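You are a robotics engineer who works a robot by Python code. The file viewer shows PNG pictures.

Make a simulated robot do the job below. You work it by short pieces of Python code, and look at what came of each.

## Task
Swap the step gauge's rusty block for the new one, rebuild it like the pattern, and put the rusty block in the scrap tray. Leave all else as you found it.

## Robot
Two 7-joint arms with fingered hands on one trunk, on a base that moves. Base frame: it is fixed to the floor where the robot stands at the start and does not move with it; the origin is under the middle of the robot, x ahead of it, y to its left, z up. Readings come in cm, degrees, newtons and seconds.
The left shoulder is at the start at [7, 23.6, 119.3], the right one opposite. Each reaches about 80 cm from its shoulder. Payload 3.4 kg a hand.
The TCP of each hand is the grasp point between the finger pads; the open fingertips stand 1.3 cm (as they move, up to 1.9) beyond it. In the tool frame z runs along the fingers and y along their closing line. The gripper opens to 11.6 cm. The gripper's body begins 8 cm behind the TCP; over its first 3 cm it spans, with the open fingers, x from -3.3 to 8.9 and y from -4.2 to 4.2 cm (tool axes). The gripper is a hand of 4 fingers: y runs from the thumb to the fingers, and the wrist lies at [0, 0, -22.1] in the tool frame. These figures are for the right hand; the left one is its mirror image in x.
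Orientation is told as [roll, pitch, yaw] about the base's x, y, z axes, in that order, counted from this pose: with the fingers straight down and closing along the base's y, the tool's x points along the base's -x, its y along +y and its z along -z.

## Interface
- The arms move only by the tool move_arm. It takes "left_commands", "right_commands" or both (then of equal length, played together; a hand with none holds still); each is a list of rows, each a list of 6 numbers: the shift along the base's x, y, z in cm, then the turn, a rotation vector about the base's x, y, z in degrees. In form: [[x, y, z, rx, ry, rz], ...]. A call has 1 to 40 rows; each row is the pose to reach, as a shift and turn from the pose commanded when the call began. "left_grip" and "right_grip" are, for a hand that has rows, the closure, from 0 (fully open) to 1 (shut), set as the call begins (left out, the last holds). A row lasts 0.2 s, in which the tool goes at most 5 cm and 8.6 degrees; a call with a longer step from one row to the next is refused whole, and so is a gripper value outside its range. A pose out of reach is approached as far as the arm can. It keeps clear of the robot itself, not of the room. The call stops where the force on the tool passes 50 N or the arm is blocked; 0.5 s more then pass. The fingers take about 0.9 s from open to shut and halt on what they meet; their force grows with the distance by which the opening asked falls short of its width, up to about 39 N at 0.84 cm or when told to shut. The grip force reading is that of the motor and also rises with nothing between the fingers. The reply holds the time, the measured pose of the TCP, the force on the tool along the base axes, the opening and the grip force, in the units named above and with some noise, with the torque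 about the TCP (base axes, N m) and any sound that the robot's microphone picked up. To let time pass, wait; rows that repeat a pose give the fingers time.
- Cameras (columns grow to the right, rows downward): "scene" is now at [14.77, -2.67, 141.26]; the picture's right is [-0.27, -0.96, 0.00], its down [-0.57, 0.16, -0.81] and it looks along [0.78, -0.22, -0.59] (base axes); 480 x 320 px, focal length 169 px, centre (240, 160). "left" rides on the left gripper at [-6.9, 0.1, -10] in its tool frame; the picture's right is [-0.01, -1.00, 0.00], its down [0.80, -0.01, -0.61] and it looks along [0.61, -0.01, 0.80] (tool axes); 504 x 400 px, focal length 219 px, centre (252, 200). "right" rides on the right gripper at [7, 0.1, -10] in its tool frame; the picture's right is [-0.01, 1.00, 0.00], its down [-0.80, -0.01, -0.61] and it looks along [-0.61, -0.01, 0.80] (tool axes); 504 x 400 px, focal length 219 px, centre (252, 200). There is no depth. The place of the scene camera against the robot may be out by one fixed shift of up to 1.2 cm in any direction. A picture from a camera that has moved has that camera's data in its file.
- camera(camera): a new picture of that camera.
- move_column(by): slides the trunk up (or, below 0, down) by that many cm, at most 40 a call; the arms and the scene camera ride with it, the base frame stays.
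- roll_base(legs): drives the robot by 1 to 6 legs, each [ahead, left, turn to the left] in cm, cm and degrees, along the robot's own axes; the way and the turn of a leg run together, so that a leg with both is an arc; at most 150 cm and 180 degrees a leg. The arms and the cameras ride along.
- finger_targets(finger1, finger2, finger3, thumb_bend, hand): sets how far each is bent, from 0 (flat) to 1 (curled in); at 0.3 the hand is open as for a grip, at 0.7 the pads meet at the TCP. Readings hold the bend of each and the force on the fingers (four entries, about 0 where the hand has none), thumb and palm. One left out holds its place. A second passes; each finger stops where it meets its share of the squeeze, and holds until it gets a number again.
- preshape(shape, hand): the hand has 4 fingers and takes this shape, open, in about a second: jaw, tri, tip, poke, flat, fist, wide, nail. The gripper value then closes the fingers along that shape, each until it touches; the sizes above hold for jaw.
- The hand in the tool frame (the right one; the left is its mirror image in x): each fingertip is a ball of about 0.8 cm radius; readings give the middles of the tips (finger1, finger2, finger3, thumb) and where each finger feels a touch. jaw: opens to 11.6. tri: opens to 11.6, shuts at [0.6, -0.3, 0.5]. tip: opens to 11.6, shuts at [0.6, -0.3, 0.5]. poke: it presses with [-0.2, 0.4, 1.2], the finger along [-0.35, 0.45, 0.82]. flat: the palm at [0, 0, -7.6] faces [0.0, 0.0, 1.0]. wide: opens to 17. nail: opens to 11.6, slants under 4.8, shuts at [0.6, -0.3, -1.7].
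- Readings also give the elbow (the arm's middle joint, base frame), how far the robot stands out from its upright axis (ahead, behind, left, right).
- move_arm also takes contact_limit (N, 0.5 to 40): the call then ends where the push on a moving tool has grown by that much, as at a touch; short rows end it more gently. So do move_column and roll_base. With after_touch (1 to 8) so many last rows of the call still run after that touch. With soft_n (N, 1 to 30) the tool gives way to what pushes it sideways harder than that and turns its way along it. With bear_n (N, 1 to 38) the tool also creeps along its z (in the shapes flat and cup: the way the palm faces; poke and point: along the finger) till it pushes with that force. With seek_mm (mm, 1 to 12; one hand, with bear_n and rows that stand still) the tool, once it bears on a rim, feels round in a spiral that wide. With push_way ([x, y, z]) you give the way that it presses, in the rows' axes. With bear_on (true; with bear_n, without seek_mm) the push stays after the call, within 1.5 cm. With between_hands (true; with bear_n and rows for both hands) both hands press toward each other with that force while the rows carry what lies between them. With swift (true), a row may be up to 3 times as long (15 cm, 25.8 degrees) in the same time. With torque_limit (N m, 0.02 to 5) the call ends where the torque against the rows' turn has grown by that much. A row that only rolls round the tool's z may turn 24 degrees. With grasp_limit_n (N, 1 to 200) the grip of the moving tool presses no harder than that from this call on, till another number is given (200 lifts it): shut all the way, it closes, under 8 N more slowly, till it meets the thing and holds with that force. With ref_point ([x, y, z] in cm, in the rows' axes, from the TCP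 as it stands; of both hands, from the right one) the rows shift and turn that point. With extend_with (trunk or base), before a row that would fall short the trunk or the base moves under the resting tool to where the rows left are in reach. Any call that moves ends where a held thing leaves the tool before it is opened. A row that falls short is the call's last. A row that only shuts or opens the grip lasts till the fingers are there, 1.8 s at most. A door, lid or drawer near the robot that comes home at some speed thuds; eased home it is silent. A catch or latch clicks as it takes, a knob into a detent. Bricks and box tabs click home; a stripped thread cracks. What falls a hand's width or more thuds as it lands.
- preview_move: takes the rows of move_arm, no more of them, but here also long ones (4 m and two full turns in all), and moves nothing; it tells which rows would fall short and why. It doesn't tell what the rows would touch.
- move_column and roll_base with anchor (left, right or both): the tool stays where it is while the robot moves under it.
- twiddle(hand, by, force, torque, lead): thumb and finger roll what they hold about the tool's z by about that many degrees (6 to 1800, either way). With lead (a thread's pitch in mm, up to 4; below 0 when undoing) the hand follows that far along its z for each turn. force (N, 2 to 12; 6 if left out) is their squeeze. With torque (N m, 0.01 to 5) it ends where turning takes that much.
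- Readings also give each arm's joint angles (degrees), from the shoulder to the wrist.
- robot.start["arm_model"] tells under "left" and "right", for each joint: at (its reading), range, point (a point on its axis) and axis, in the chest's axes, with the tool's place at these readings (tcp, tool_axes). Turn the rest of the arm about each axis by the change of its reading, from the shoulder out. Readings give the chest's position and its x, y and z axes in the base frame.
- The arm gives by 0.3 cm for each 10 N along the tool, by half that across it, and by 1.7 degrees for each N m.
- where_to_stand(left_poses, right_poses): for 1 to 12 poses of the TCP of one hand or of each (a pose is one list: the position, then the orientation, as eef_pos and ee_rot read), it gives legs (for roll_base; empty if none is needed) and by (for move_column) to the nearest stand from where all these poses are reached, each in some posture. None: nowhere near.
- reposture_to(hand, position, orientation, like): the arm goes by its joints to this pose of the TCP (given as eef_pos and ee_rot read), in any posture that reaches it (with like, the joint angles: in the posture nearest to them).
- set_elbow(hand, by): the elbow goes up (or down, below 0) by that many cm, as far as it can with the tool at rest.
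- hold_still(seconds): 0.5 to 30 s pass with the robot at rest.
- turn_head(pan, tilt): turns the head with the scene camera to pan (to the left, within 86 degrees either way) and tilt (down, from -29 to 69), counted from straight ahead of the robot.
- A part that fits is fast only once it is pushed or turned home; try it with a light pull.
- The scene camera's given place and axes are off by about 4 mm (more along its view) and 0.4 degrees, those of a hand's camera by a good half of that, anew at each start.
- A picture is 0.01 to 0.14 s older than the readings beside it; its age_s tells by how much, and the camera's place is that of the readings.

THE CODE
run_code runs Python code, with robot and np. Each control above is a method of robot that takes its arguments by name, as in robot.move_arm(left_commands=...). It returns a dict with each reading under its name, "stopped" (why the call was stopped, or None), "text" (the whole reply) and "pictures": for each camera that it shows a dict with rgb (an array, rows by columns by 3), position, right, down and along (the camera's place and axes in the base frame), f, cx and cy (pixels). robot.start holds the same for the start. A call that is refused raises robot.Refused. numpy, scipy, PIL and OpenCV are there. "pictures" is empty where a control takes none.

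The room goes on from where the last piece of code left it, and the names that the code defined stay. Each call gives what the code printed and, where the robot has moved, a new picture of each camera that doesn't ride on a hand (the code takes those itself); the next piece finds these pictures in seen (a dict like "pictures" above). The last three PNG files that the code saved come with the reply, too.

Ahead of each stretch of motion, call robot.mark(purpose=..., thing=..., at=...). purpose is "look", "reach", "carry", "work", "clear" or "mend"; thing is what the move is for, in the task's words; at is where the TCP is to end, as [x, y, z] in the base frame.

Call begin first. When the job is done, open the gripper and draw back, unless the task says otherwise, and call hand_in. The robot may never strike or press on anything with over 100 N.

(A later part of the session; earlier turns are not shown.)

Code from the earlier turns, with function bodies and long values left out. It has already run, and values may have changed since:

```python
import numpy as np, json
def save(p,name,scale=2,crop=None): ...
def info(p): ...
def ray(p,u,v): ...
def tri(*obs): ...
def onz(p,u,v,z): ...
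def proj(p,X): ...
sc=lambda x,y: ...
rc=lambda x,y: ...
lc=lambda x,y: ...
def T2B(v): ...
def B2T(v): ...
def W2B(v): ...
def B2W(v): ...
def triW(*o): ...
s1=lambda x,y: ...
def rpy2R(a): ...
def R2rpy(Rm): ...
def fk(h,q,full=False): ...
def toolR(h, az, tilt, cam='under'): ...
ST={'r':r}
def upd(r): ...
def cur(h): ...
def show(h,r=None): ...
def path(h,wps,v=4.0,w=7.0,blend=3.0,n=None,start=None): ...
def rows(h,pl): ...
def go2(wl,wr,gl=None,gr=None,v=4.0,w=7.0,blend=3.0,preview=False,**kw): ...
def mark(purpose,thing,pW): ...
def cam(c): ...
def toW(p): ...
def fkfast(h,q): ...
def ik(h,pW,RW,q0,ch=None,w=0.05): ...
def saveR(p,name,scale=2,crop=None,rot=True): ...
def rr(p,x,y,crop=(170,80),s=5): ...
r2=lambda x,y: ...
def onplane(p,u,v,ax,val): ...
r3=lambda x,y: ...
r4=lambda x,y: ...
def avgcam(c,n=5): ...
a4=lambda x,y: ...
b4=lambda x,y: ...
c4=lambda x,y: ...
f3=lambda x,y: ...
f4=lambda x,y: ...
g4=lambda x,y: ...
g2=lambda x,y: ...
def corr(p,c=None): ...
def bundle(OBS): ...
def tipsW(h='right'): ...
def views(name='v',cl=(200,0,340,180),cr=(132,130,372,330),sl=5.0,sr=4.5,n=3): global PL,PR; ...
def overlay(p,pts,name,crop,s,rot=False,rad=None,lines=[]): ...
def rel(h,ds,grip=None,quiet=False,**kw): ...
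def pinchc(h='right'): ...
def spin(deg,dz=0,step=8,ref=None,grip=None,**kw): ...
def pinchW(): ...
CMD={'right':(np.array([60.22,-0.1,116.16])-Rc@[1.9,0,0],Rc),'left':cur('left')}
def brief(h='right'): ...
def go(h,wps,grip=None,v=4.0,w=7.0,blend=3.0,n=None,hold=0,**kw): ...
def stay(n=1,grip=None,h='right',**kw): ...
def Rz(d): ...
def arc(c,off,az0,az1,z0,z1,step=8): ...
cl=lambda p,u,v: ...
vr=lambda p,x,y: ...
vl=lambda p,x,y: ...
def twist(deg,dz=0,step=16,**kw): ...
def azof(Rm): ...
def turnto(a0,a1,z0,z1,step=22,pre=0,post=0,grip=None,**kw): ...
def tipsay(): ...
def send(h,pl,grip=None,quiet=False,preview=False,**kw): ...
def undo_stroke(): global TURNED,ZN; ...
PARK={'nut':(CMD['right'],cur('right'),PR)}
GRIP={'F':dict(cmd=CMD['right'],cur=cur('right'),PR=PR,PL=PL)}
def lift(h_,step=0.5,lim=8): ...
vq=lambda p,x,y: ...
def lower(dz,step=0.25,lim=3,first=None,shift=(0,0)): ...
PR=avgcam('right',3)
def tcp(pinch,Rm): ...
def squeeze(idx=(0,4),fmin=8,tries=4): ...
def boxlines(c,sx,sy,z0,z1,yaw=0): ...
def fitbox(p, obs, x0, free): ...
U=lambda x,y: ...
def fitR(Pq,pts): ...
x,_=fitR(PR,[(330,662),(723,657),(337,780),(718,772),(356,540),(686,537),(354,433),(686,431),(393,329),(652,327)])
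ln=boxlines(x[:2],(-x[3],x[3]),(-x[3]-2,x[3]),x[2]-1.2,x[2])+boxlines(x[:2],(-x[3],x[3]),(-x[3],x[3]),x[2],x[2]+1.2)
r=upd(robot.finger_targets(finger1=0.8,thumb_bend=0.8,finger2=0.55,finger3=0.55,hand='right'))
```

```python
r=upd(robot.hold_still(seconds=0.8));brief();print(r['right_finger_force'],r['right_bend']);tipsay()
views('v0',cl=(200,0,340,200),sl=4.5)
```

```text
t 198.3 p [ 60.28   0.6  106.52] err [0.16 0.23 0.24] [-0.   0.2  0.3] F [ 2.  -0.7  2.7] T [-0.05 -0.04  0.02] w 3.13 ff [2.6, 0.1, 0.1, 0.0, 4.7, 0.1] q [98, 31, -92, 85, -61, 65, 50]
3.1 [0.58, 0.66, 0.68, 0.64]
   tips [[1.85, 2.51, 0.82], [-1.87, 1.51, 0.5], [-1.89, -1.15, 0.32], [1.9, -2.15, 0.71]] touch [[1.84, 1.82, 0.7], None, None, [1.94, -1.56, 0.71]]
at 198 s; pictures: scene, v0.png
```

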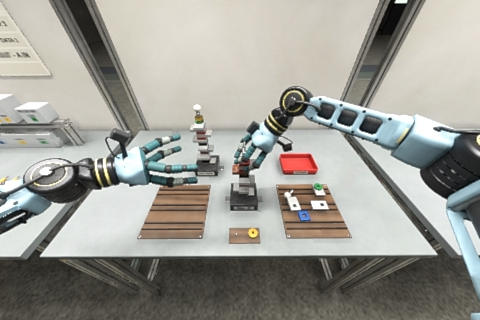

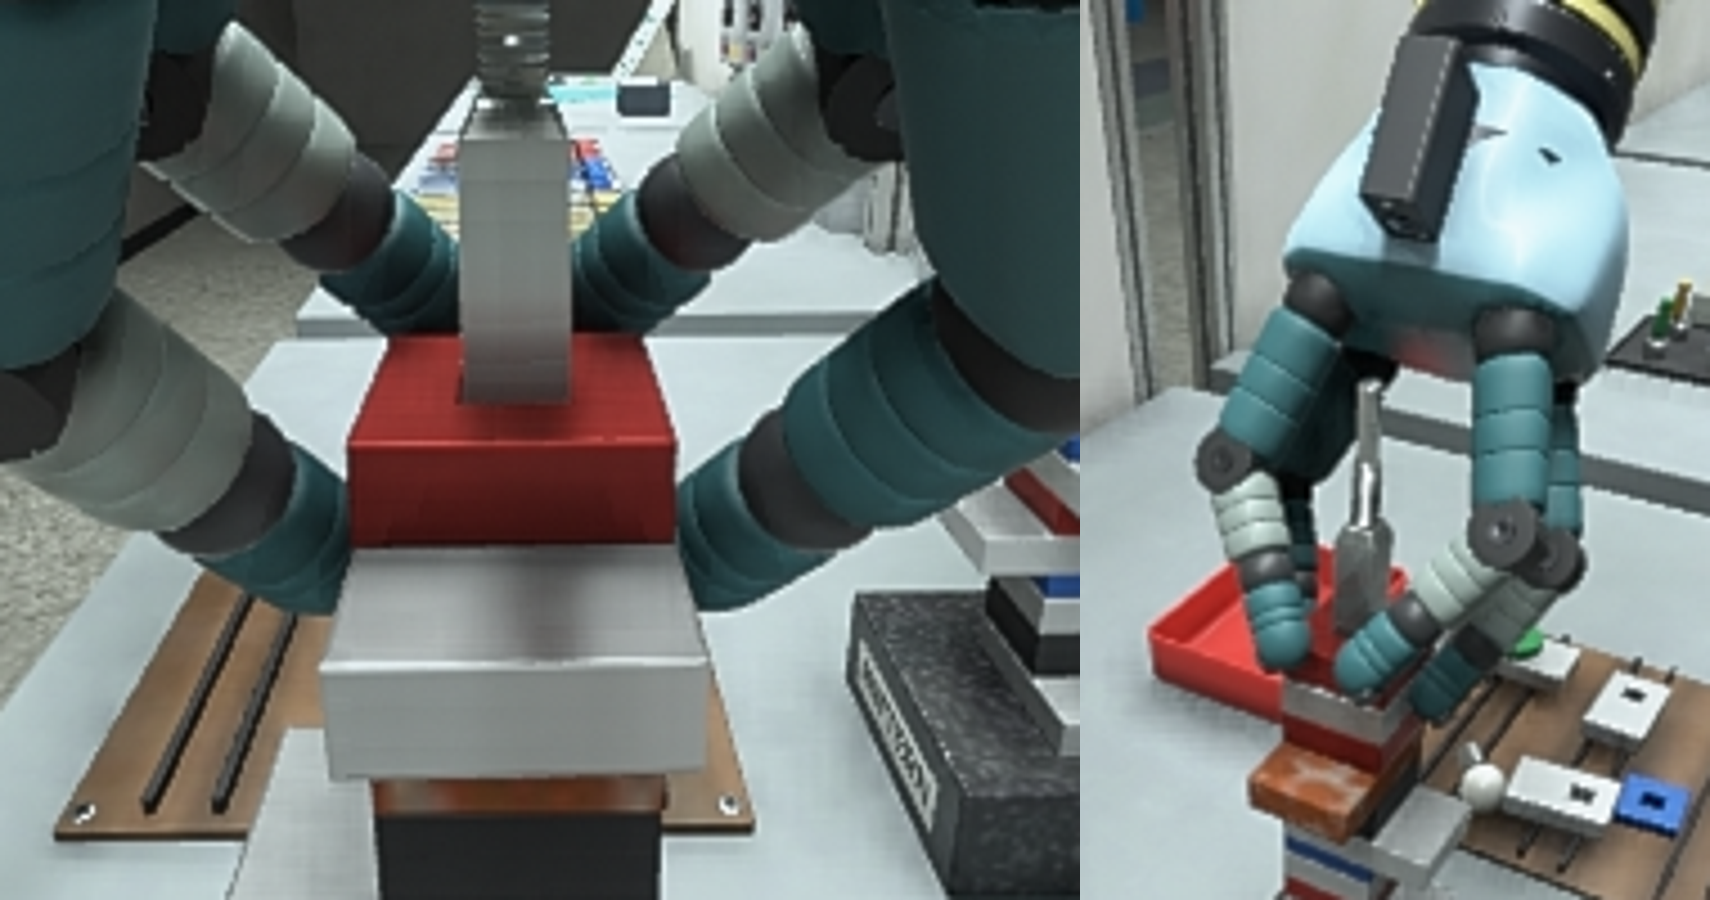

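```python
RT38=toolR('right',90,38)
PIN_R=np.array([60.14,-0.72,104.85])
r=stay(2,grip=0.62,quiet=True)
r=go('right',[(tcp(PIN_R,RT38),RT38)],n=2,hold=1);tipsay()
r=stay(6,grip=1,grasp_limit_n=12);ok=squeeze(fmin=8,tries=2);brief();print(ST['r']['right_finger_force']);tipsay();print(tipsW())
views('v0',cl=(200,0,340,200),sl=4.5);GRIP['R']=dict(cmd=CMD['right'],cur=cur('right'),PR=PR,PL=PL)
```

```text
t 200.7 p [ 60.17   0.82 106.61] err [0.03 0.3  0.26] [0.  0.4 0.3] F [-0.4  0.2 -0.1] T [-0.03  0.01  0.02] w 4.47 ff [0.0, 0.0, 0.0, 0.1, 0.0, 0.0] q [96, 33, -90, 86, -60, 64, 48]
   tips [[1.83, 2.99, 0.52], [-1.88, 3.01, 0.44], [-1.84, -2.98, 0.57], [1.84, -3.11, 0.42]] touch None
t 203.0 p [ 60.17   0.86 106.57] err [0.03 0.34 0.22] [0.  0.4 0.2] F [-0.4  0.1 -0. ] T [-0.    0.01 -0.02] w 2.13 ff [10.6, 0.0, 0.0, 0.0, 10.1, 0.0] q [96, 32, -90, 86, -60, 64, 48]
t 203.0 p [ 60.17   0.86 106.57] err [0.03 0.34 0.22] [0.  0.4 0.2] F [-0.4  0.1 -0. ] T [-0.    0.01 -0.02] w 2.13 ff [10.6, 0.0, 0.0, 0.0, 10.1, 0.0] q [96, 32, -90, 86, -60, 64, 48]
12.3
   tips [[1.92, 2.39, 0.48], [-1.97, 0.52, 0.32], [-1.9, -0.5, 0.32], [2.01, -2.17, 0.36]] touch [[1.87, 1.81, 0.5], None, None, [1.93, -1.53, 0.4]]
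[[ 57.77  -0.36 105.03]
 [ 59.65   2.61 107.53]
 [ 60.67   2.56 107.48]
 [ 62.33  -0.49 105.03]]
at 203 s; pictures: scene, v0.png
```

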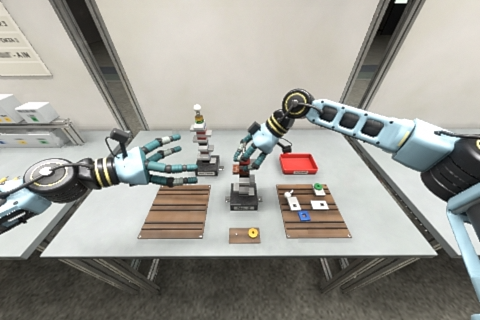

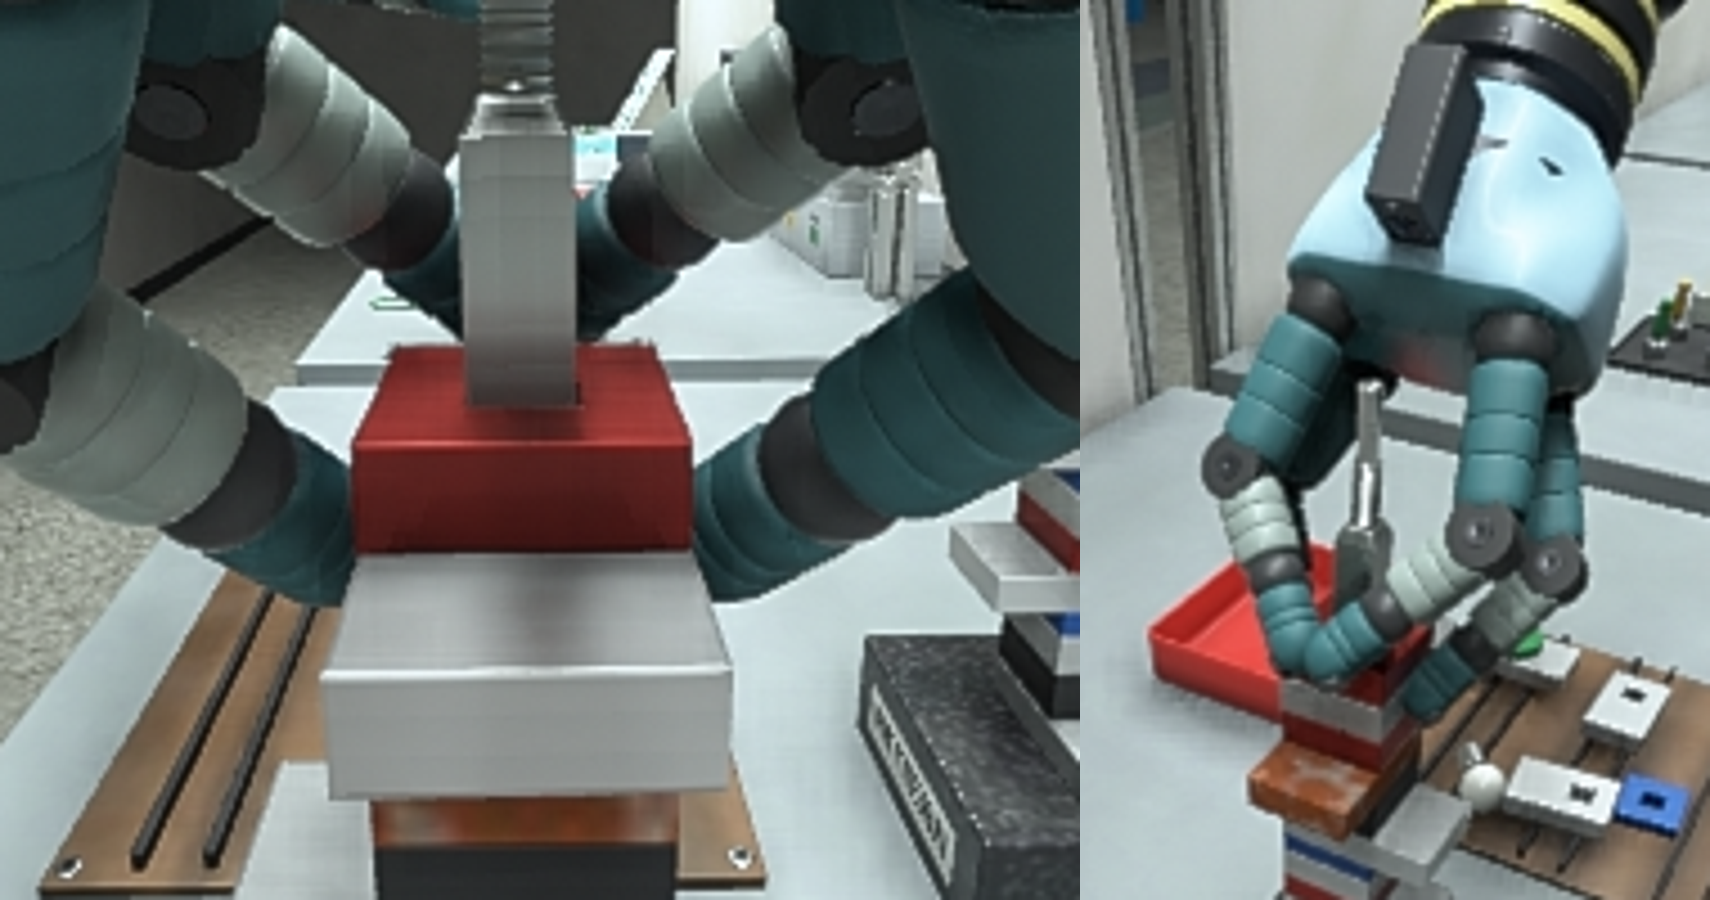

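```python
mark('carry','third block with its red spacer',tcp([49.3,-23.2,87.9],RT38))
r=lift(7.0,lim=6);tipsay()
views(cl=(200,0,340,200),sl=4.5)
```

```text
t 205.0 p [ 60.21   0.69 109.24] err [ 0.07  0.17 -0.01] [0.3 0.2 0.1] F [-1.8  1.2  6.3] T [-0.02  0.08 -0.07] w 1.28 ff [7.5, 0.0, 0.0, 0.0, 5.2, 0.0] q [98, 32, -89, 85, -59, 66, 49]
  >> stopped in row 7 (right hand): the force on the tool changed by as much as was asked; the commanded pose now lies on the row's line, as far along as the tool got []
   tips [[1.9, 1.23, 0.23], [-1.92, 0.53, 0.36], [-1.88, -0.46, 0.45], [1.88, -1.2, 0.24]] touch [[1.77, 0.58, 0.07], None, None, [1.82, -0.66, 0.15]]
at 205 s; pictures: scene, v.png
```

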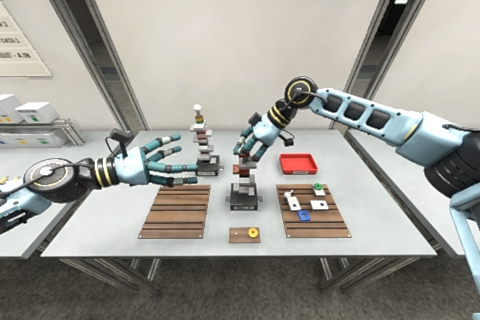

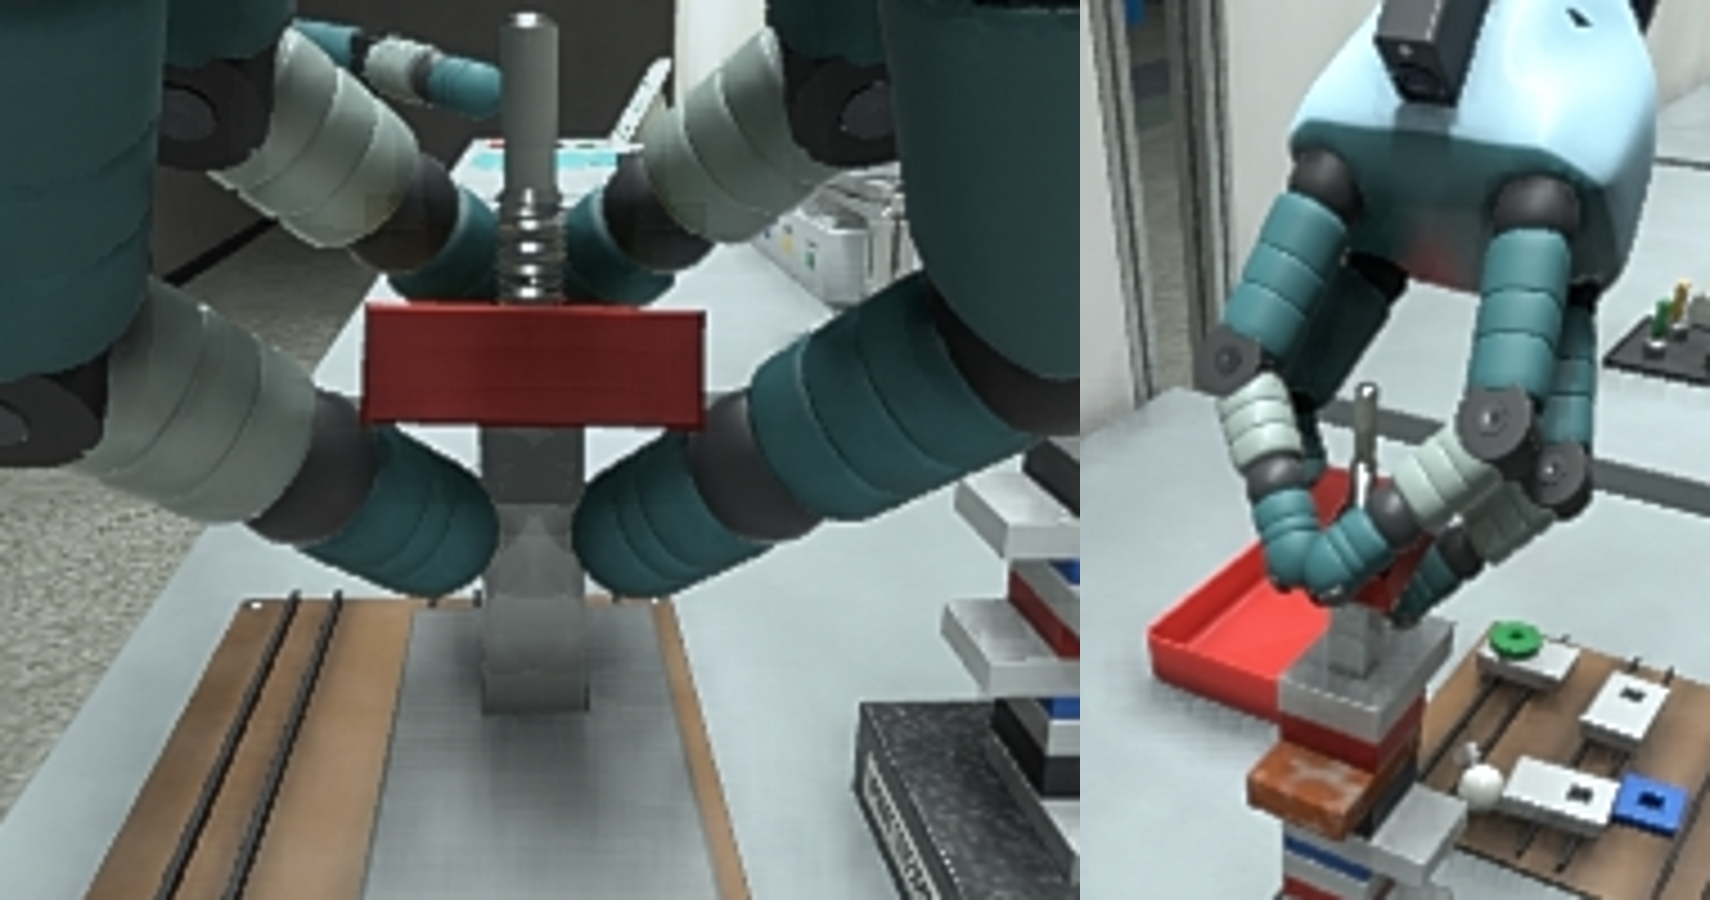

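```python
PIN_1=np.array([60.14,-0.35,106.05])
mark('mend','red spacer',tcp(PIN_1,RT38))
p0,R_=CMD['right'];t1=tcp(PIN_1,RT38);print(p0,t1)
r=send('right',[(p0,R_),(p0+[0,0,-0.5],R_),(p0+[0,0,-1.0],R_),((p0+[0,0,-1.0]+t1)/2,RT38),(t1,RT38),(t1,RT38)],grip=0.62);tipsay();print(tipsW())
views(cl=(200,0,340,200),sl=4.5)
```

```text
[ 60.14         0.51864261 109.25072132] [ 60.14         0.88864261 107.55072132]
t 208.1 p [ 60.26   1.14 107.17] err [ 0.12  0.25 -0.38] [0.  0.5 0.3] F [1.1 0.1 0.8] T [ 0.03 -0.02  0.04] w 4.43 ff [0.0, 0.0, 0.0, 0.1, 0.0, 0.0] q [97, 32, -90, 86, -60, 64, 49]
   tips [[1.97, 2.96, 0.55], [-1.87, 3.04, 0.5], [-1.87, -2.96, 0.47], [1.88, -2.99, 0.39]] touch None
[[ 5.7290e+01 -9.0000e-02  1.0555e+02]
 [ 5.7220e+01  2.9100e+00  1.0795e+02]
 [ 6.3220e+01  2.9200e+00  1.0793e+02]
 [ 6.3240e+01 -9.0000e-02  1.0568e+02]]
at 208 s; pictures: scene, v.png
```

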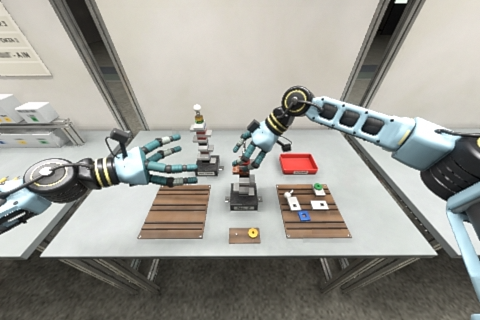

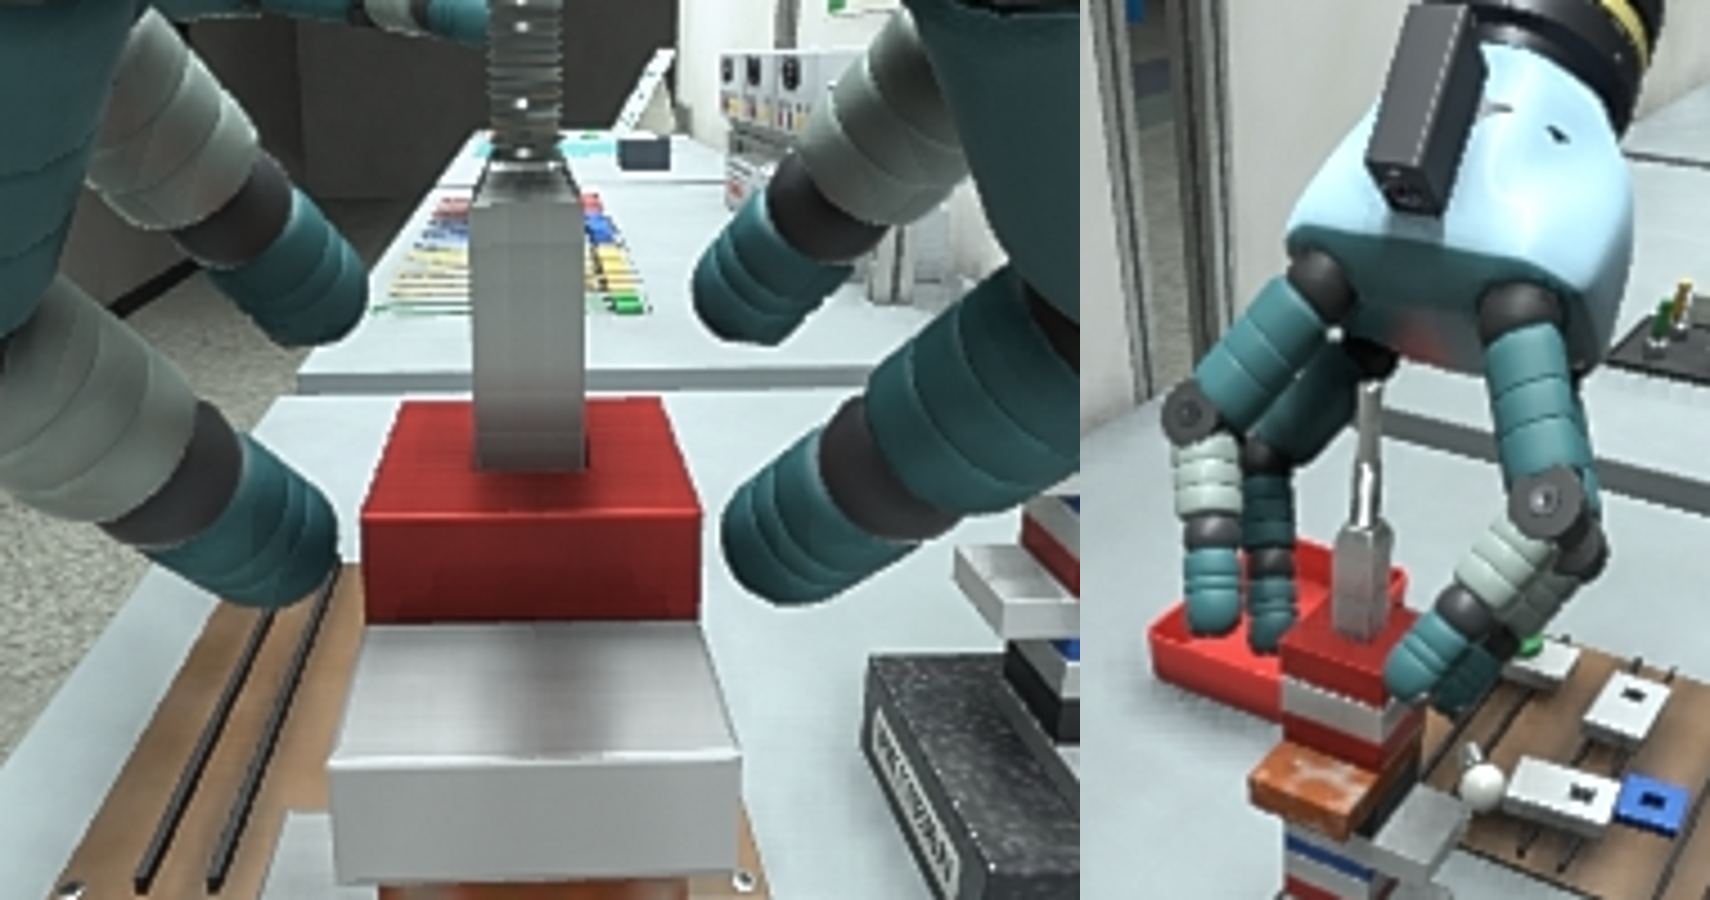

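```python
CMD['right']=(CMD['right'][0]+[0,0,-0.58],CMD['right'][1])
PIN_1=np.array([60.14,-0.35,106.05])
mark('reach','red spacer',tcp(PIN_1,RT38))
r=go('right',[(tcp(PIN_1,RT38),RT38)],n=2,hold=1)
r=stay(6,grip=1,grasp_limit_n=20);ok=squeeze(fmin=12,tries=2);brief();tipsay();print(tipsW())
views('v0',cl=(200,0,340,200),sl=4.5);GRIP['r1']=dict(cmd=CMD['right'],cur=cur('right'),PR=PR,PL=PL)
mark('carry','red spacer',tcp([49.3,-17,87.9],RT38))
p0,R_=CMD['right']
r=send('right',[(p0+[0,0,0.2*i],R_) for i in (1,2,3,4,5,5,5)]);tipsay()
views(cl=(200,0,340,200),sl=4.5)
```

```text
t 208.9 p [ 60.17   1.16 107.77] err [0.03 0.27 0.22] [0.  0.4 0.2] F [0.3 0.3 0.5] T [ 0.02 -0.02  0.04] w 4.43 ff [0.1, 0.1, 0.0, 0.0, 0.1, 0.0] q [97, 32, -90, 86, -60, 65, 49]
t 211.4 p [ 60.11   1.25 107.66] err [-0.03  0.36  0.11] [0.  0.4 0.2] F [-0.   0.2  0.2] T [-0.01 -0.    0.02] w 2.09 ff [18.6, 0.1, 0.0, 0.0, 18.6, 0.0] q [97, 32, -90, 85, -60, 65, 49]
t 211.4 p [ 60.11   1.25 107.66] err [-0.03  0.36  0.11] [0.  0.4 0.2] F [-0.   0.2  0.2] T [-0.01 -0.    0.02] w 2.09 ff [18.6, 0.1, 0.0, 0.0, 18.6, 0.0] q [97, 32, -90, 85, -60, 65, 49]
   tips [[1.88, 2.16, 0.43], [-1.88, 0.44, 0.33], [-1.89, -0.5, 0.3], [1.83, -2.29, 0.37]] touch [[1.91, 1.71, 0.4], None, None, [1.9, -1.71, 0.35]]
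[[5.7950e+01 2.0000e-02 1.0618e+02]
 [5.9670e+01 2.9300e+00 1.0856e+02]
 [6.0610e+01 2.9200e+00 1.0858e+02]
 [6.2400e+01 4.0000e-02 1.0623e+02]]
t 212.9 p [ 60.27   1.18 108.76] err [0.13 0.29 0.21] [0.1 0.6 0.3] F [-1.   0.1 -0.3] T [-0.03 -0.01 -0.01] w 2.09 ff [19.7, 0.0, 0.0, 0.0, 18.7, 0.0] q [98, 32, -89, 85, -60, 66, 49]
   tips [[1.88, 2.16, 0.43], [-1.88, 0.44, 0.33], [-1.89, -0.5, 0.3], [1.83, -2.29, 0.37]] touch [[1.86, 1.73, 0.42], None, None, [1.83, -1.71, 0.4]]
at 213 s; pictures: scene, v0.png, v.png
```

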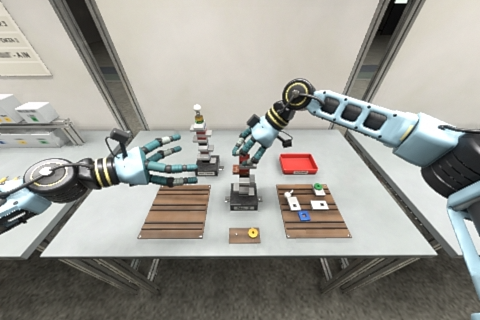

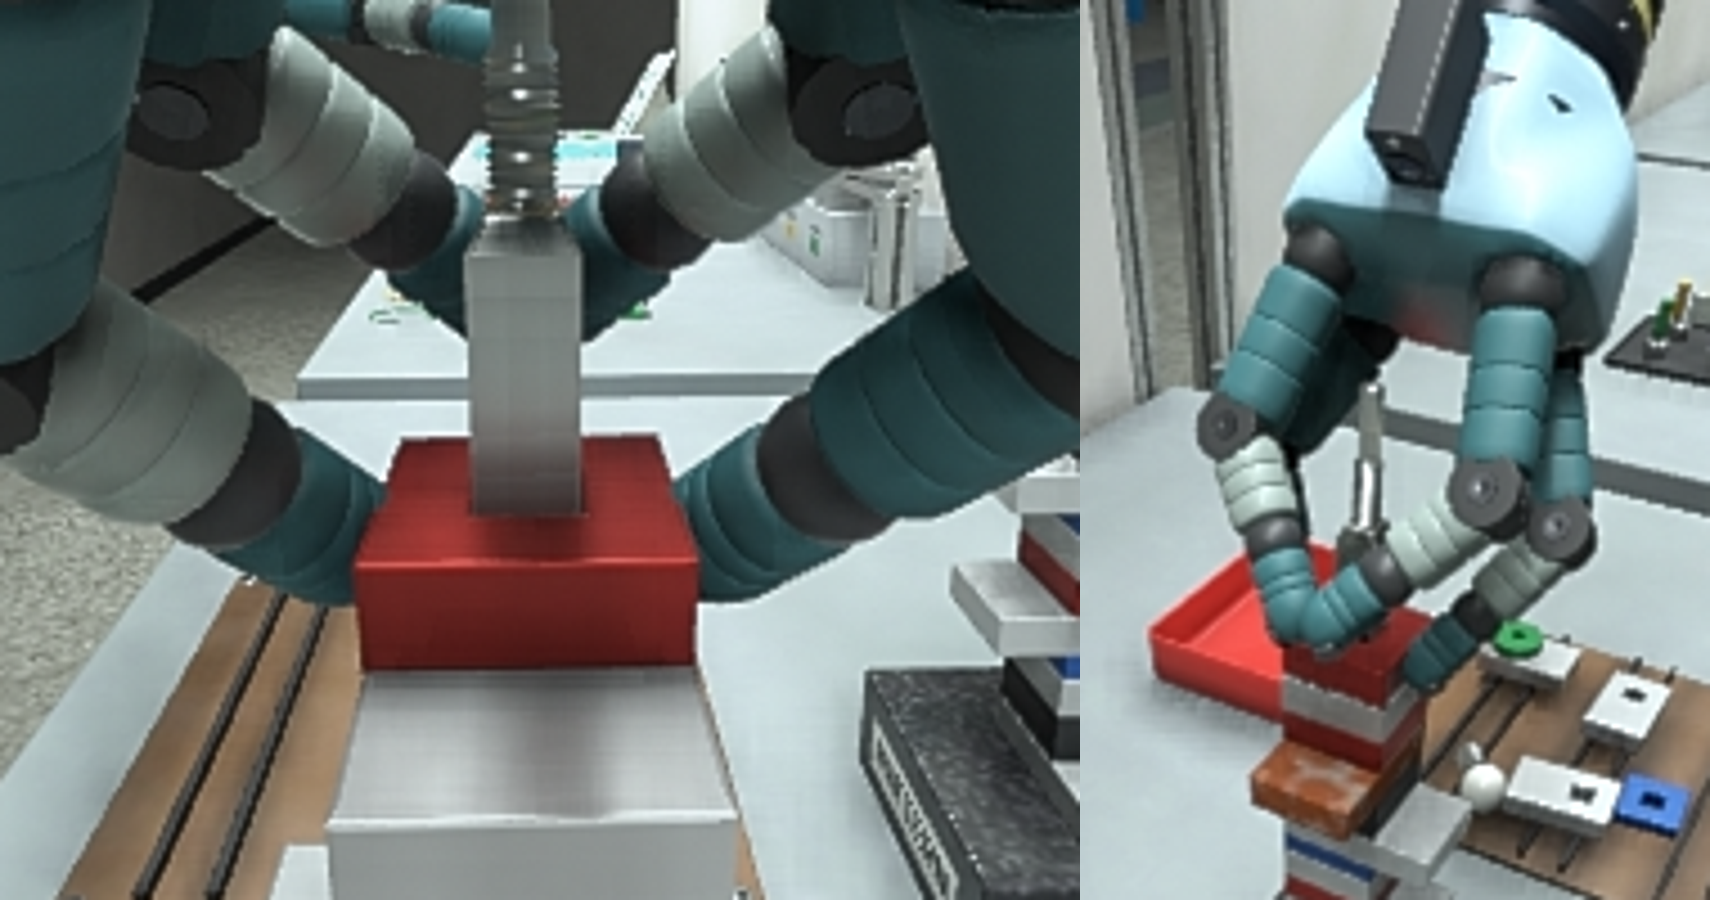

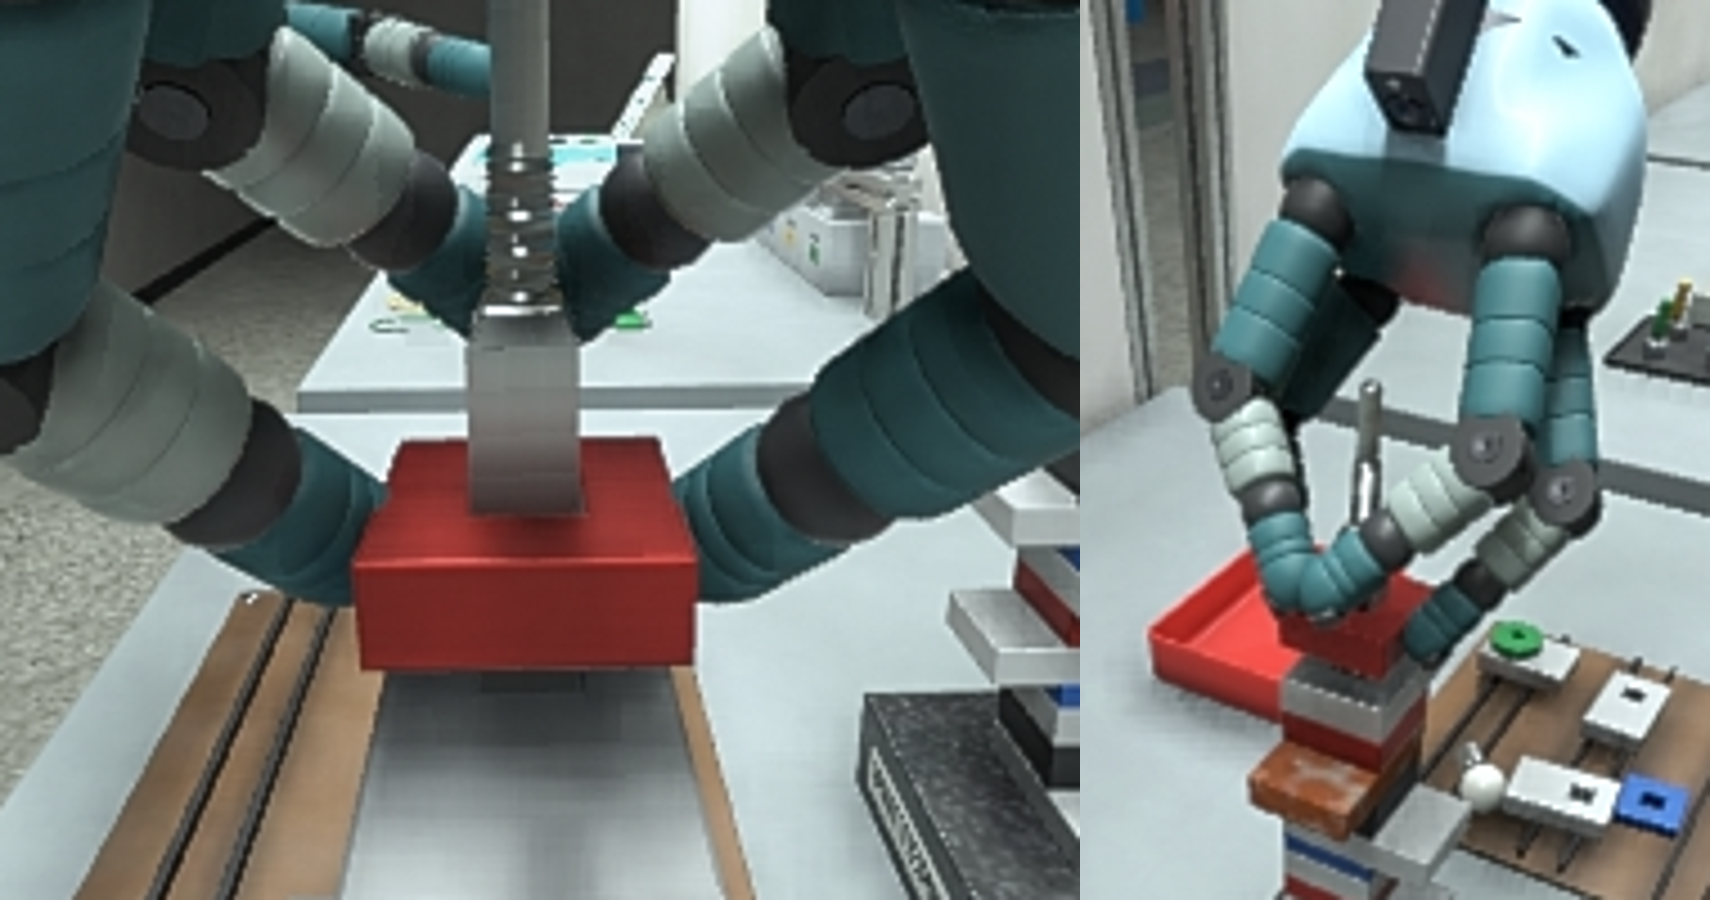

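```python
r=lift(7.9,lim=6);tipsay()
views(cl=(200,0,340,200),sl=4.5);GRIP['r1']['up']=dict(cmd=CMD['right'],cur=cur('right'),PR=PR,PL=PL)
```

```text
t 216.8 p [ 60.21   1.15 116.7 ] err [0.07 0.27 0.25] [0.1 0.5 0.4] F [-0.3  0.8  0. ] T [-0.03 -0.02 -0.01] w 2.09 ff [19.4, 0.1, 0.0, 0.0, 19.4, 0.1] q [105, 29, -85, 79, -56, 74, 52]
   tips [[1.88, 2.16, 0.43], [-1.88, 0.44, 0.33], [-1.89, -0.5, 0.3], [1.83, -2.29, 0.37]] touch [[1.87, 1.7, 0.46], None, None, [1.85, -1.72, 0.41]]
at 217 s; pictures: scene, v.png
```

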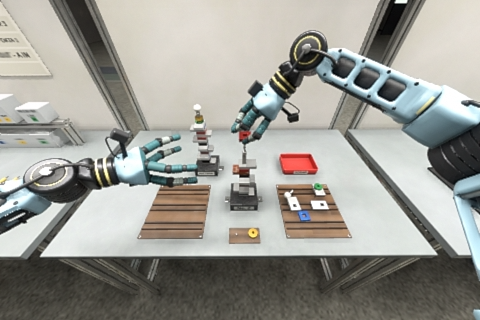

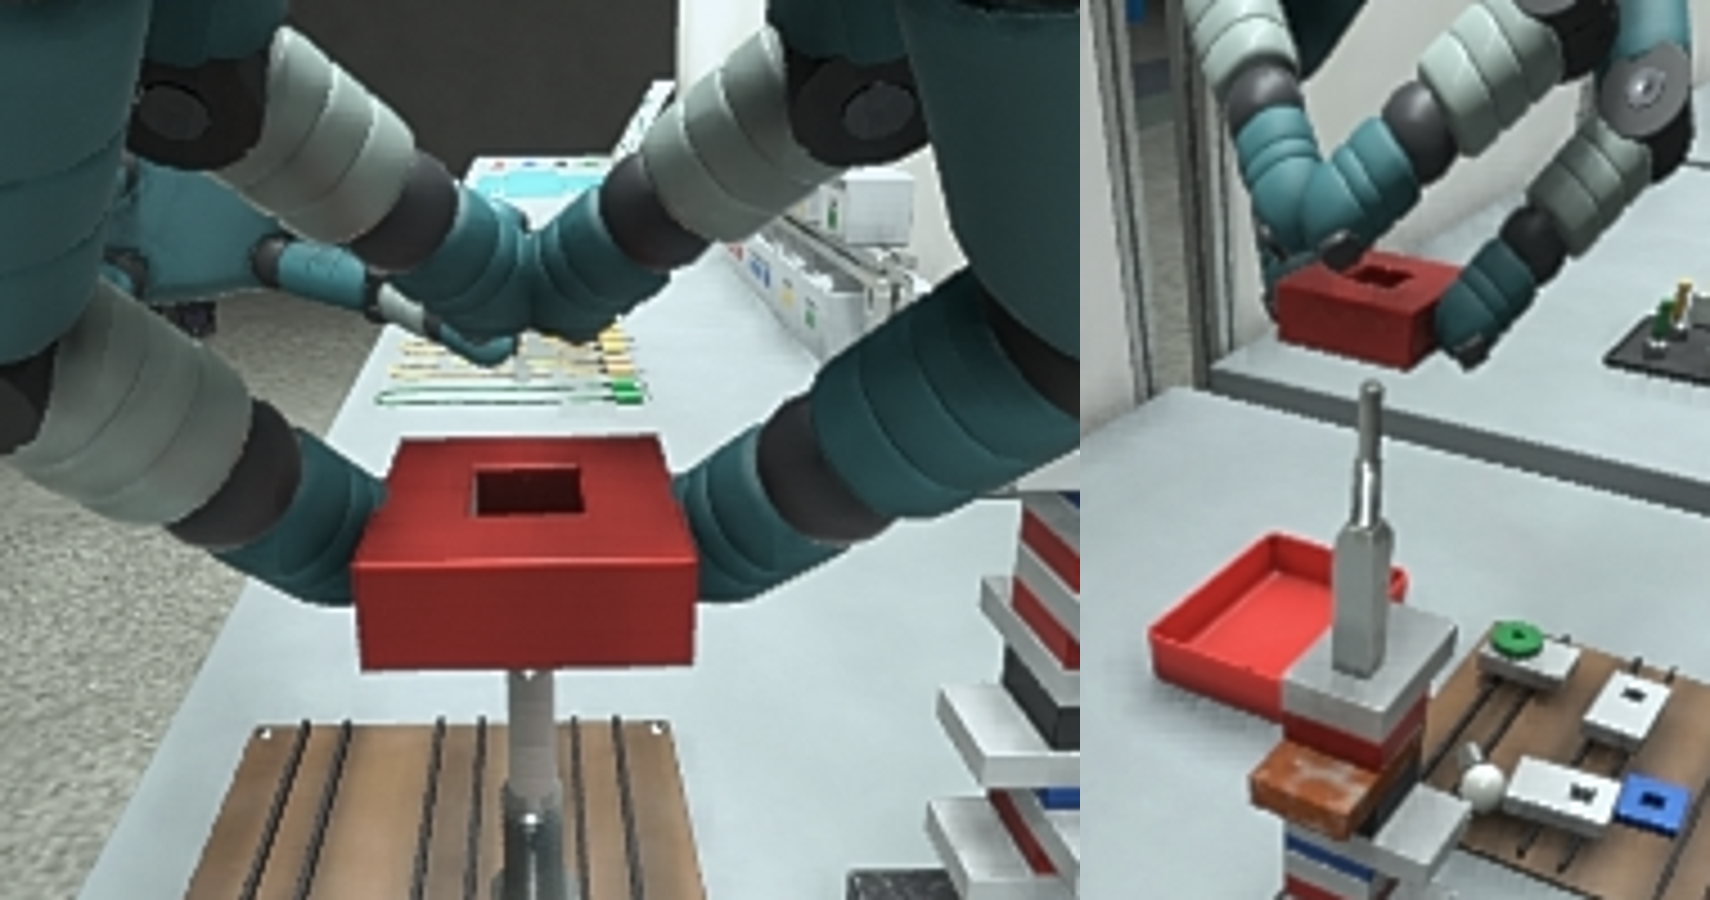

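```python
def pw(pts,Rm): return [(tcp(p,Rm),Rm) for p in pts]
wp=pw([[60.1,-5,115.4],[58,-16,104],[54,-16.6,93.5],[49.3,-16.6,91],[49.3,-16.6,88.9]],RT38)
if go('right',wp,preview=True,v=2.6):
    r=go('right',wp,v=2.6,blend=2.0);tipsay()
    if not r['stopped']:
        views('v0',cl=(260,110,390,230),sl=6,cr=(92,130,412,400),sr=3.3)
        r=lower(1.7,lim=2.0);tipsay()
    views(cl=(260,110,390,230),sl=6,cr=(92,130,412,400),sr=3.3)
```

```text
every row is in reach
t 221.7 p [ 49.43 -15.03  90.57] err [0.13 0.33 0.17] [0.1 0.5 0.3] F [-0.6  0.5 -0.8] T [-0.02 -0.02 -0.03] w 2.09 ff [19.1, 0.1, 0.0, 0.0, 19.2, 0.0] q [75, 70, -94, 114, -69, 51, 30]
   tips [[1.88, 2.16, 0.43], [-1.88, 0.44, 0.33], [-1.89, -0.5, 0.3], [1.83, -2.29, 0.37]] touch [[1.93, 1.73, 0.42], None, None, [1.89, -1.7, 0.4]]
t 223.6 p [ 49.52 -15.21  89.31] err [ 0.22  0.15 -0.  ] [0.  0.4 0.2] F [-0.1  0.2  0.5] T [ 0.01 -0.06 -0.01] w 2.1 ff [19.6, 0.1, 0.0, 0.0, 19.9, 0.0] q [77, 69, -98, 113, -68, 50, 29]
  >> stopped in row 7 (right hand): the force on the tool changed by as much as was asked; the commanded pose now lies on the row's line, as far along as the tool got []
   tips [[1.9, 2.02, 0.44], [-1.88, 0.44, 0.33], [-1.89, -0.5, 0.3], [1.83, -2.29, 0.37]] touch [[1.91, 1.55, 0.4], None, None, [1.89, -1.84, 0.45]]
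at 224 s; pictures: scene, v0.png, v.png
```

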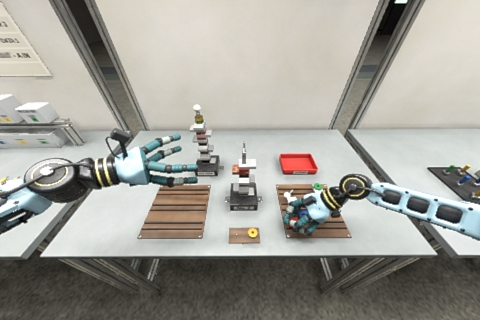

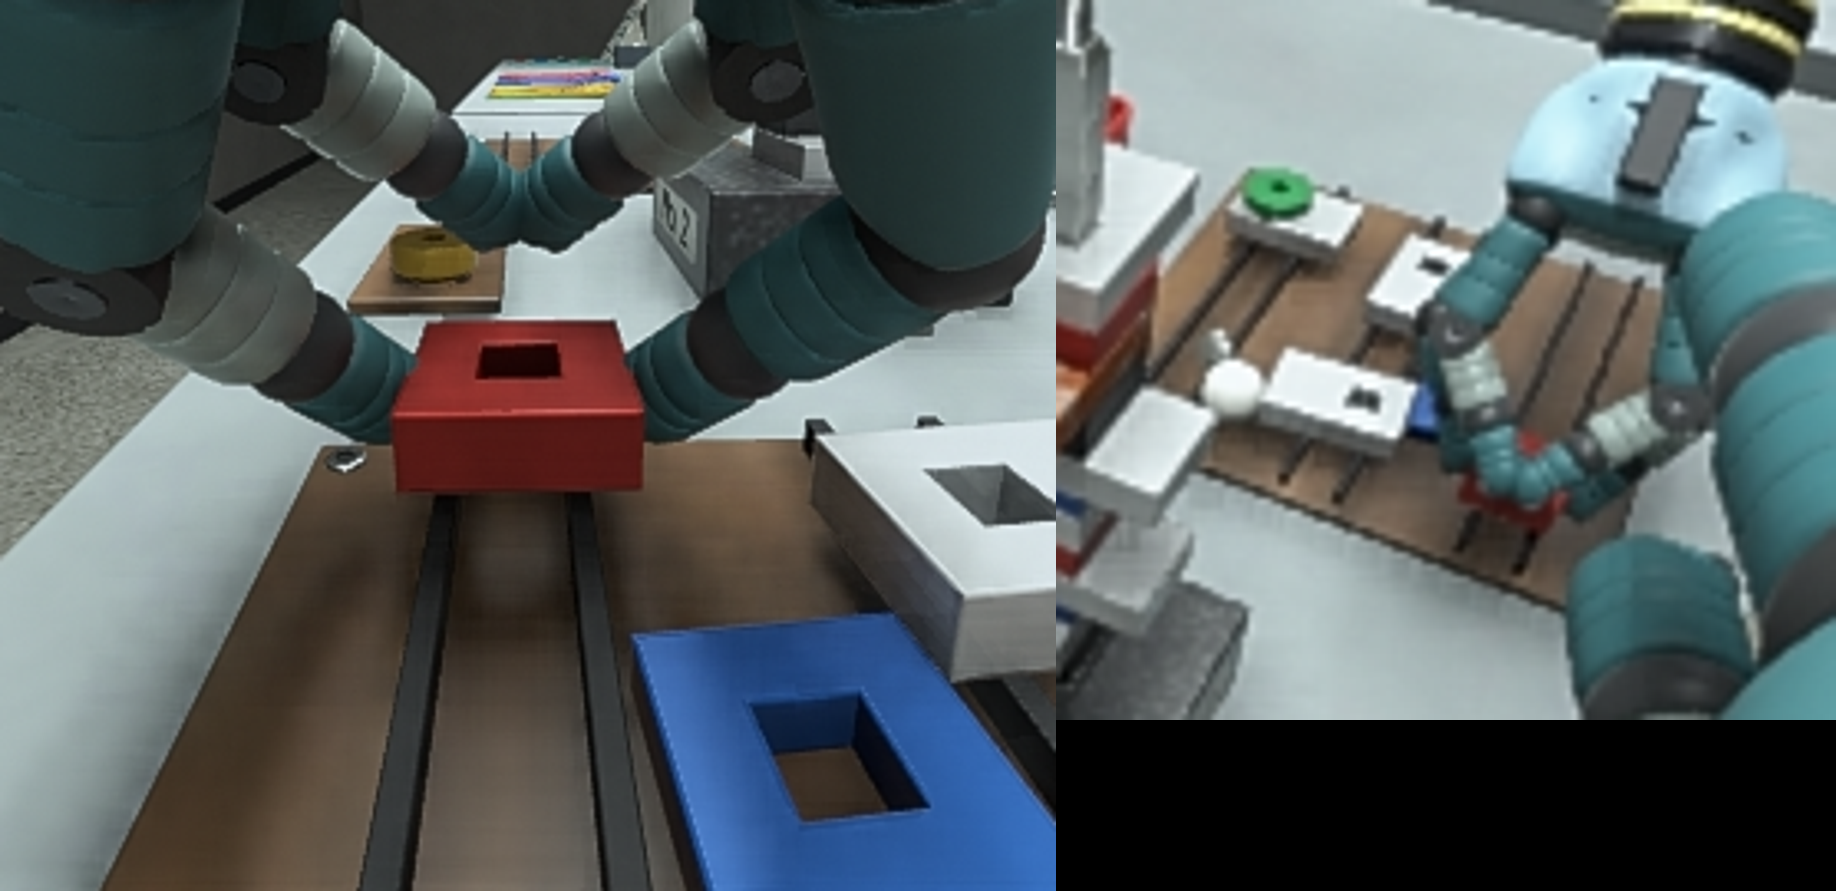

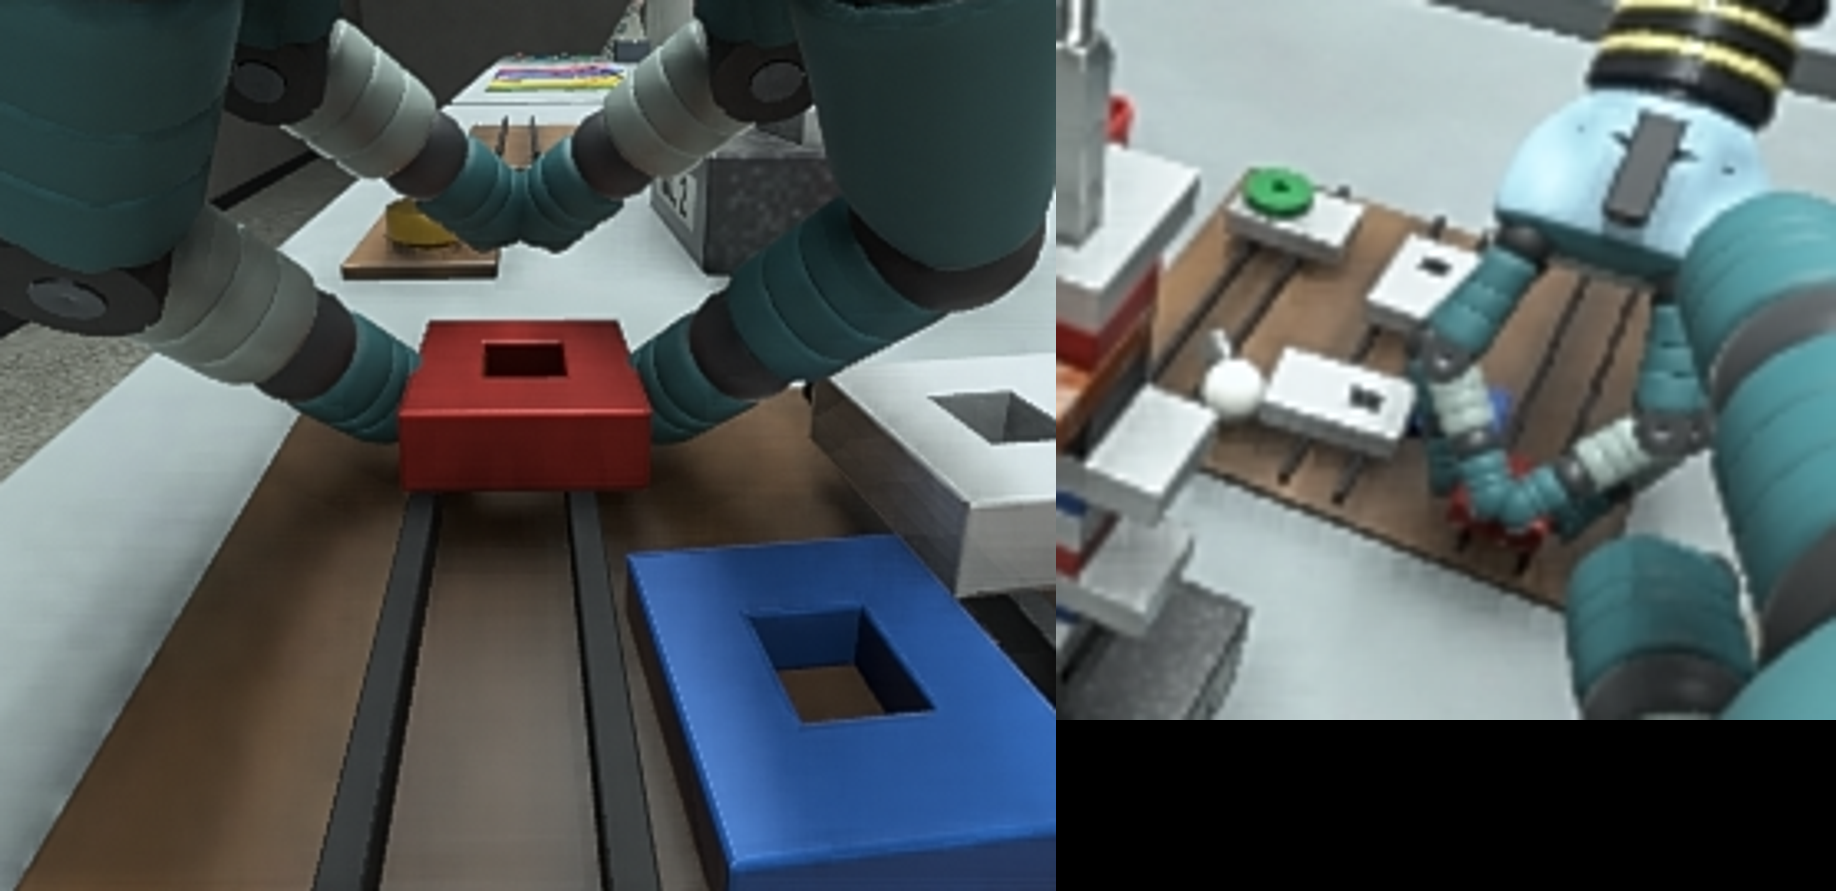

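```python
mark('clear','red spacer',[49.3,-16,95])
r=stay(2,grip=0.62,quiet=True)
PR=avgcam('right',3);PR['h']='right';PARK['r1']=(CMD['right'],cur('right'),PR)
PIN_R=np.array([60.12,-1.1,105.05])
mark('reach','third block',tcp(PIN_R,RT38))
wp=pw([[49.3,-16.6,92.5],[56,-14,103],[60.12,-6.5,107.2],[60.12,-2.2,105.9],PIN_R],RT38)
if go('right',wp,preview=True):
    r=go('right',wp,blend=1.5,hold=2);print(tipsW())
    views(cl=(200,0,340,200),sl=4.5)
```

```text
every row is in reach
t 228.4 p [ 60.08   0.51 106.52] err [-0.04  0.37 -0.03] [0.1 0.4 0.2] F [ 0.1  0.3 -0.1] T [0.01 0.   0.  ] w 4.39 ff [0.0, 0.0, 0.1, 0.0, 0.0, 0.1] q [93, 33, -86, 86, -64, 66, 49]
[[ 57.1   -0.67 104.94]
 [ 57.14   2.33 107.32]
 [ 63.13   2.36 107.32]
 [ 63.06  -0.69 105.02]]
at 228 s; pictures: scene, v.png
```

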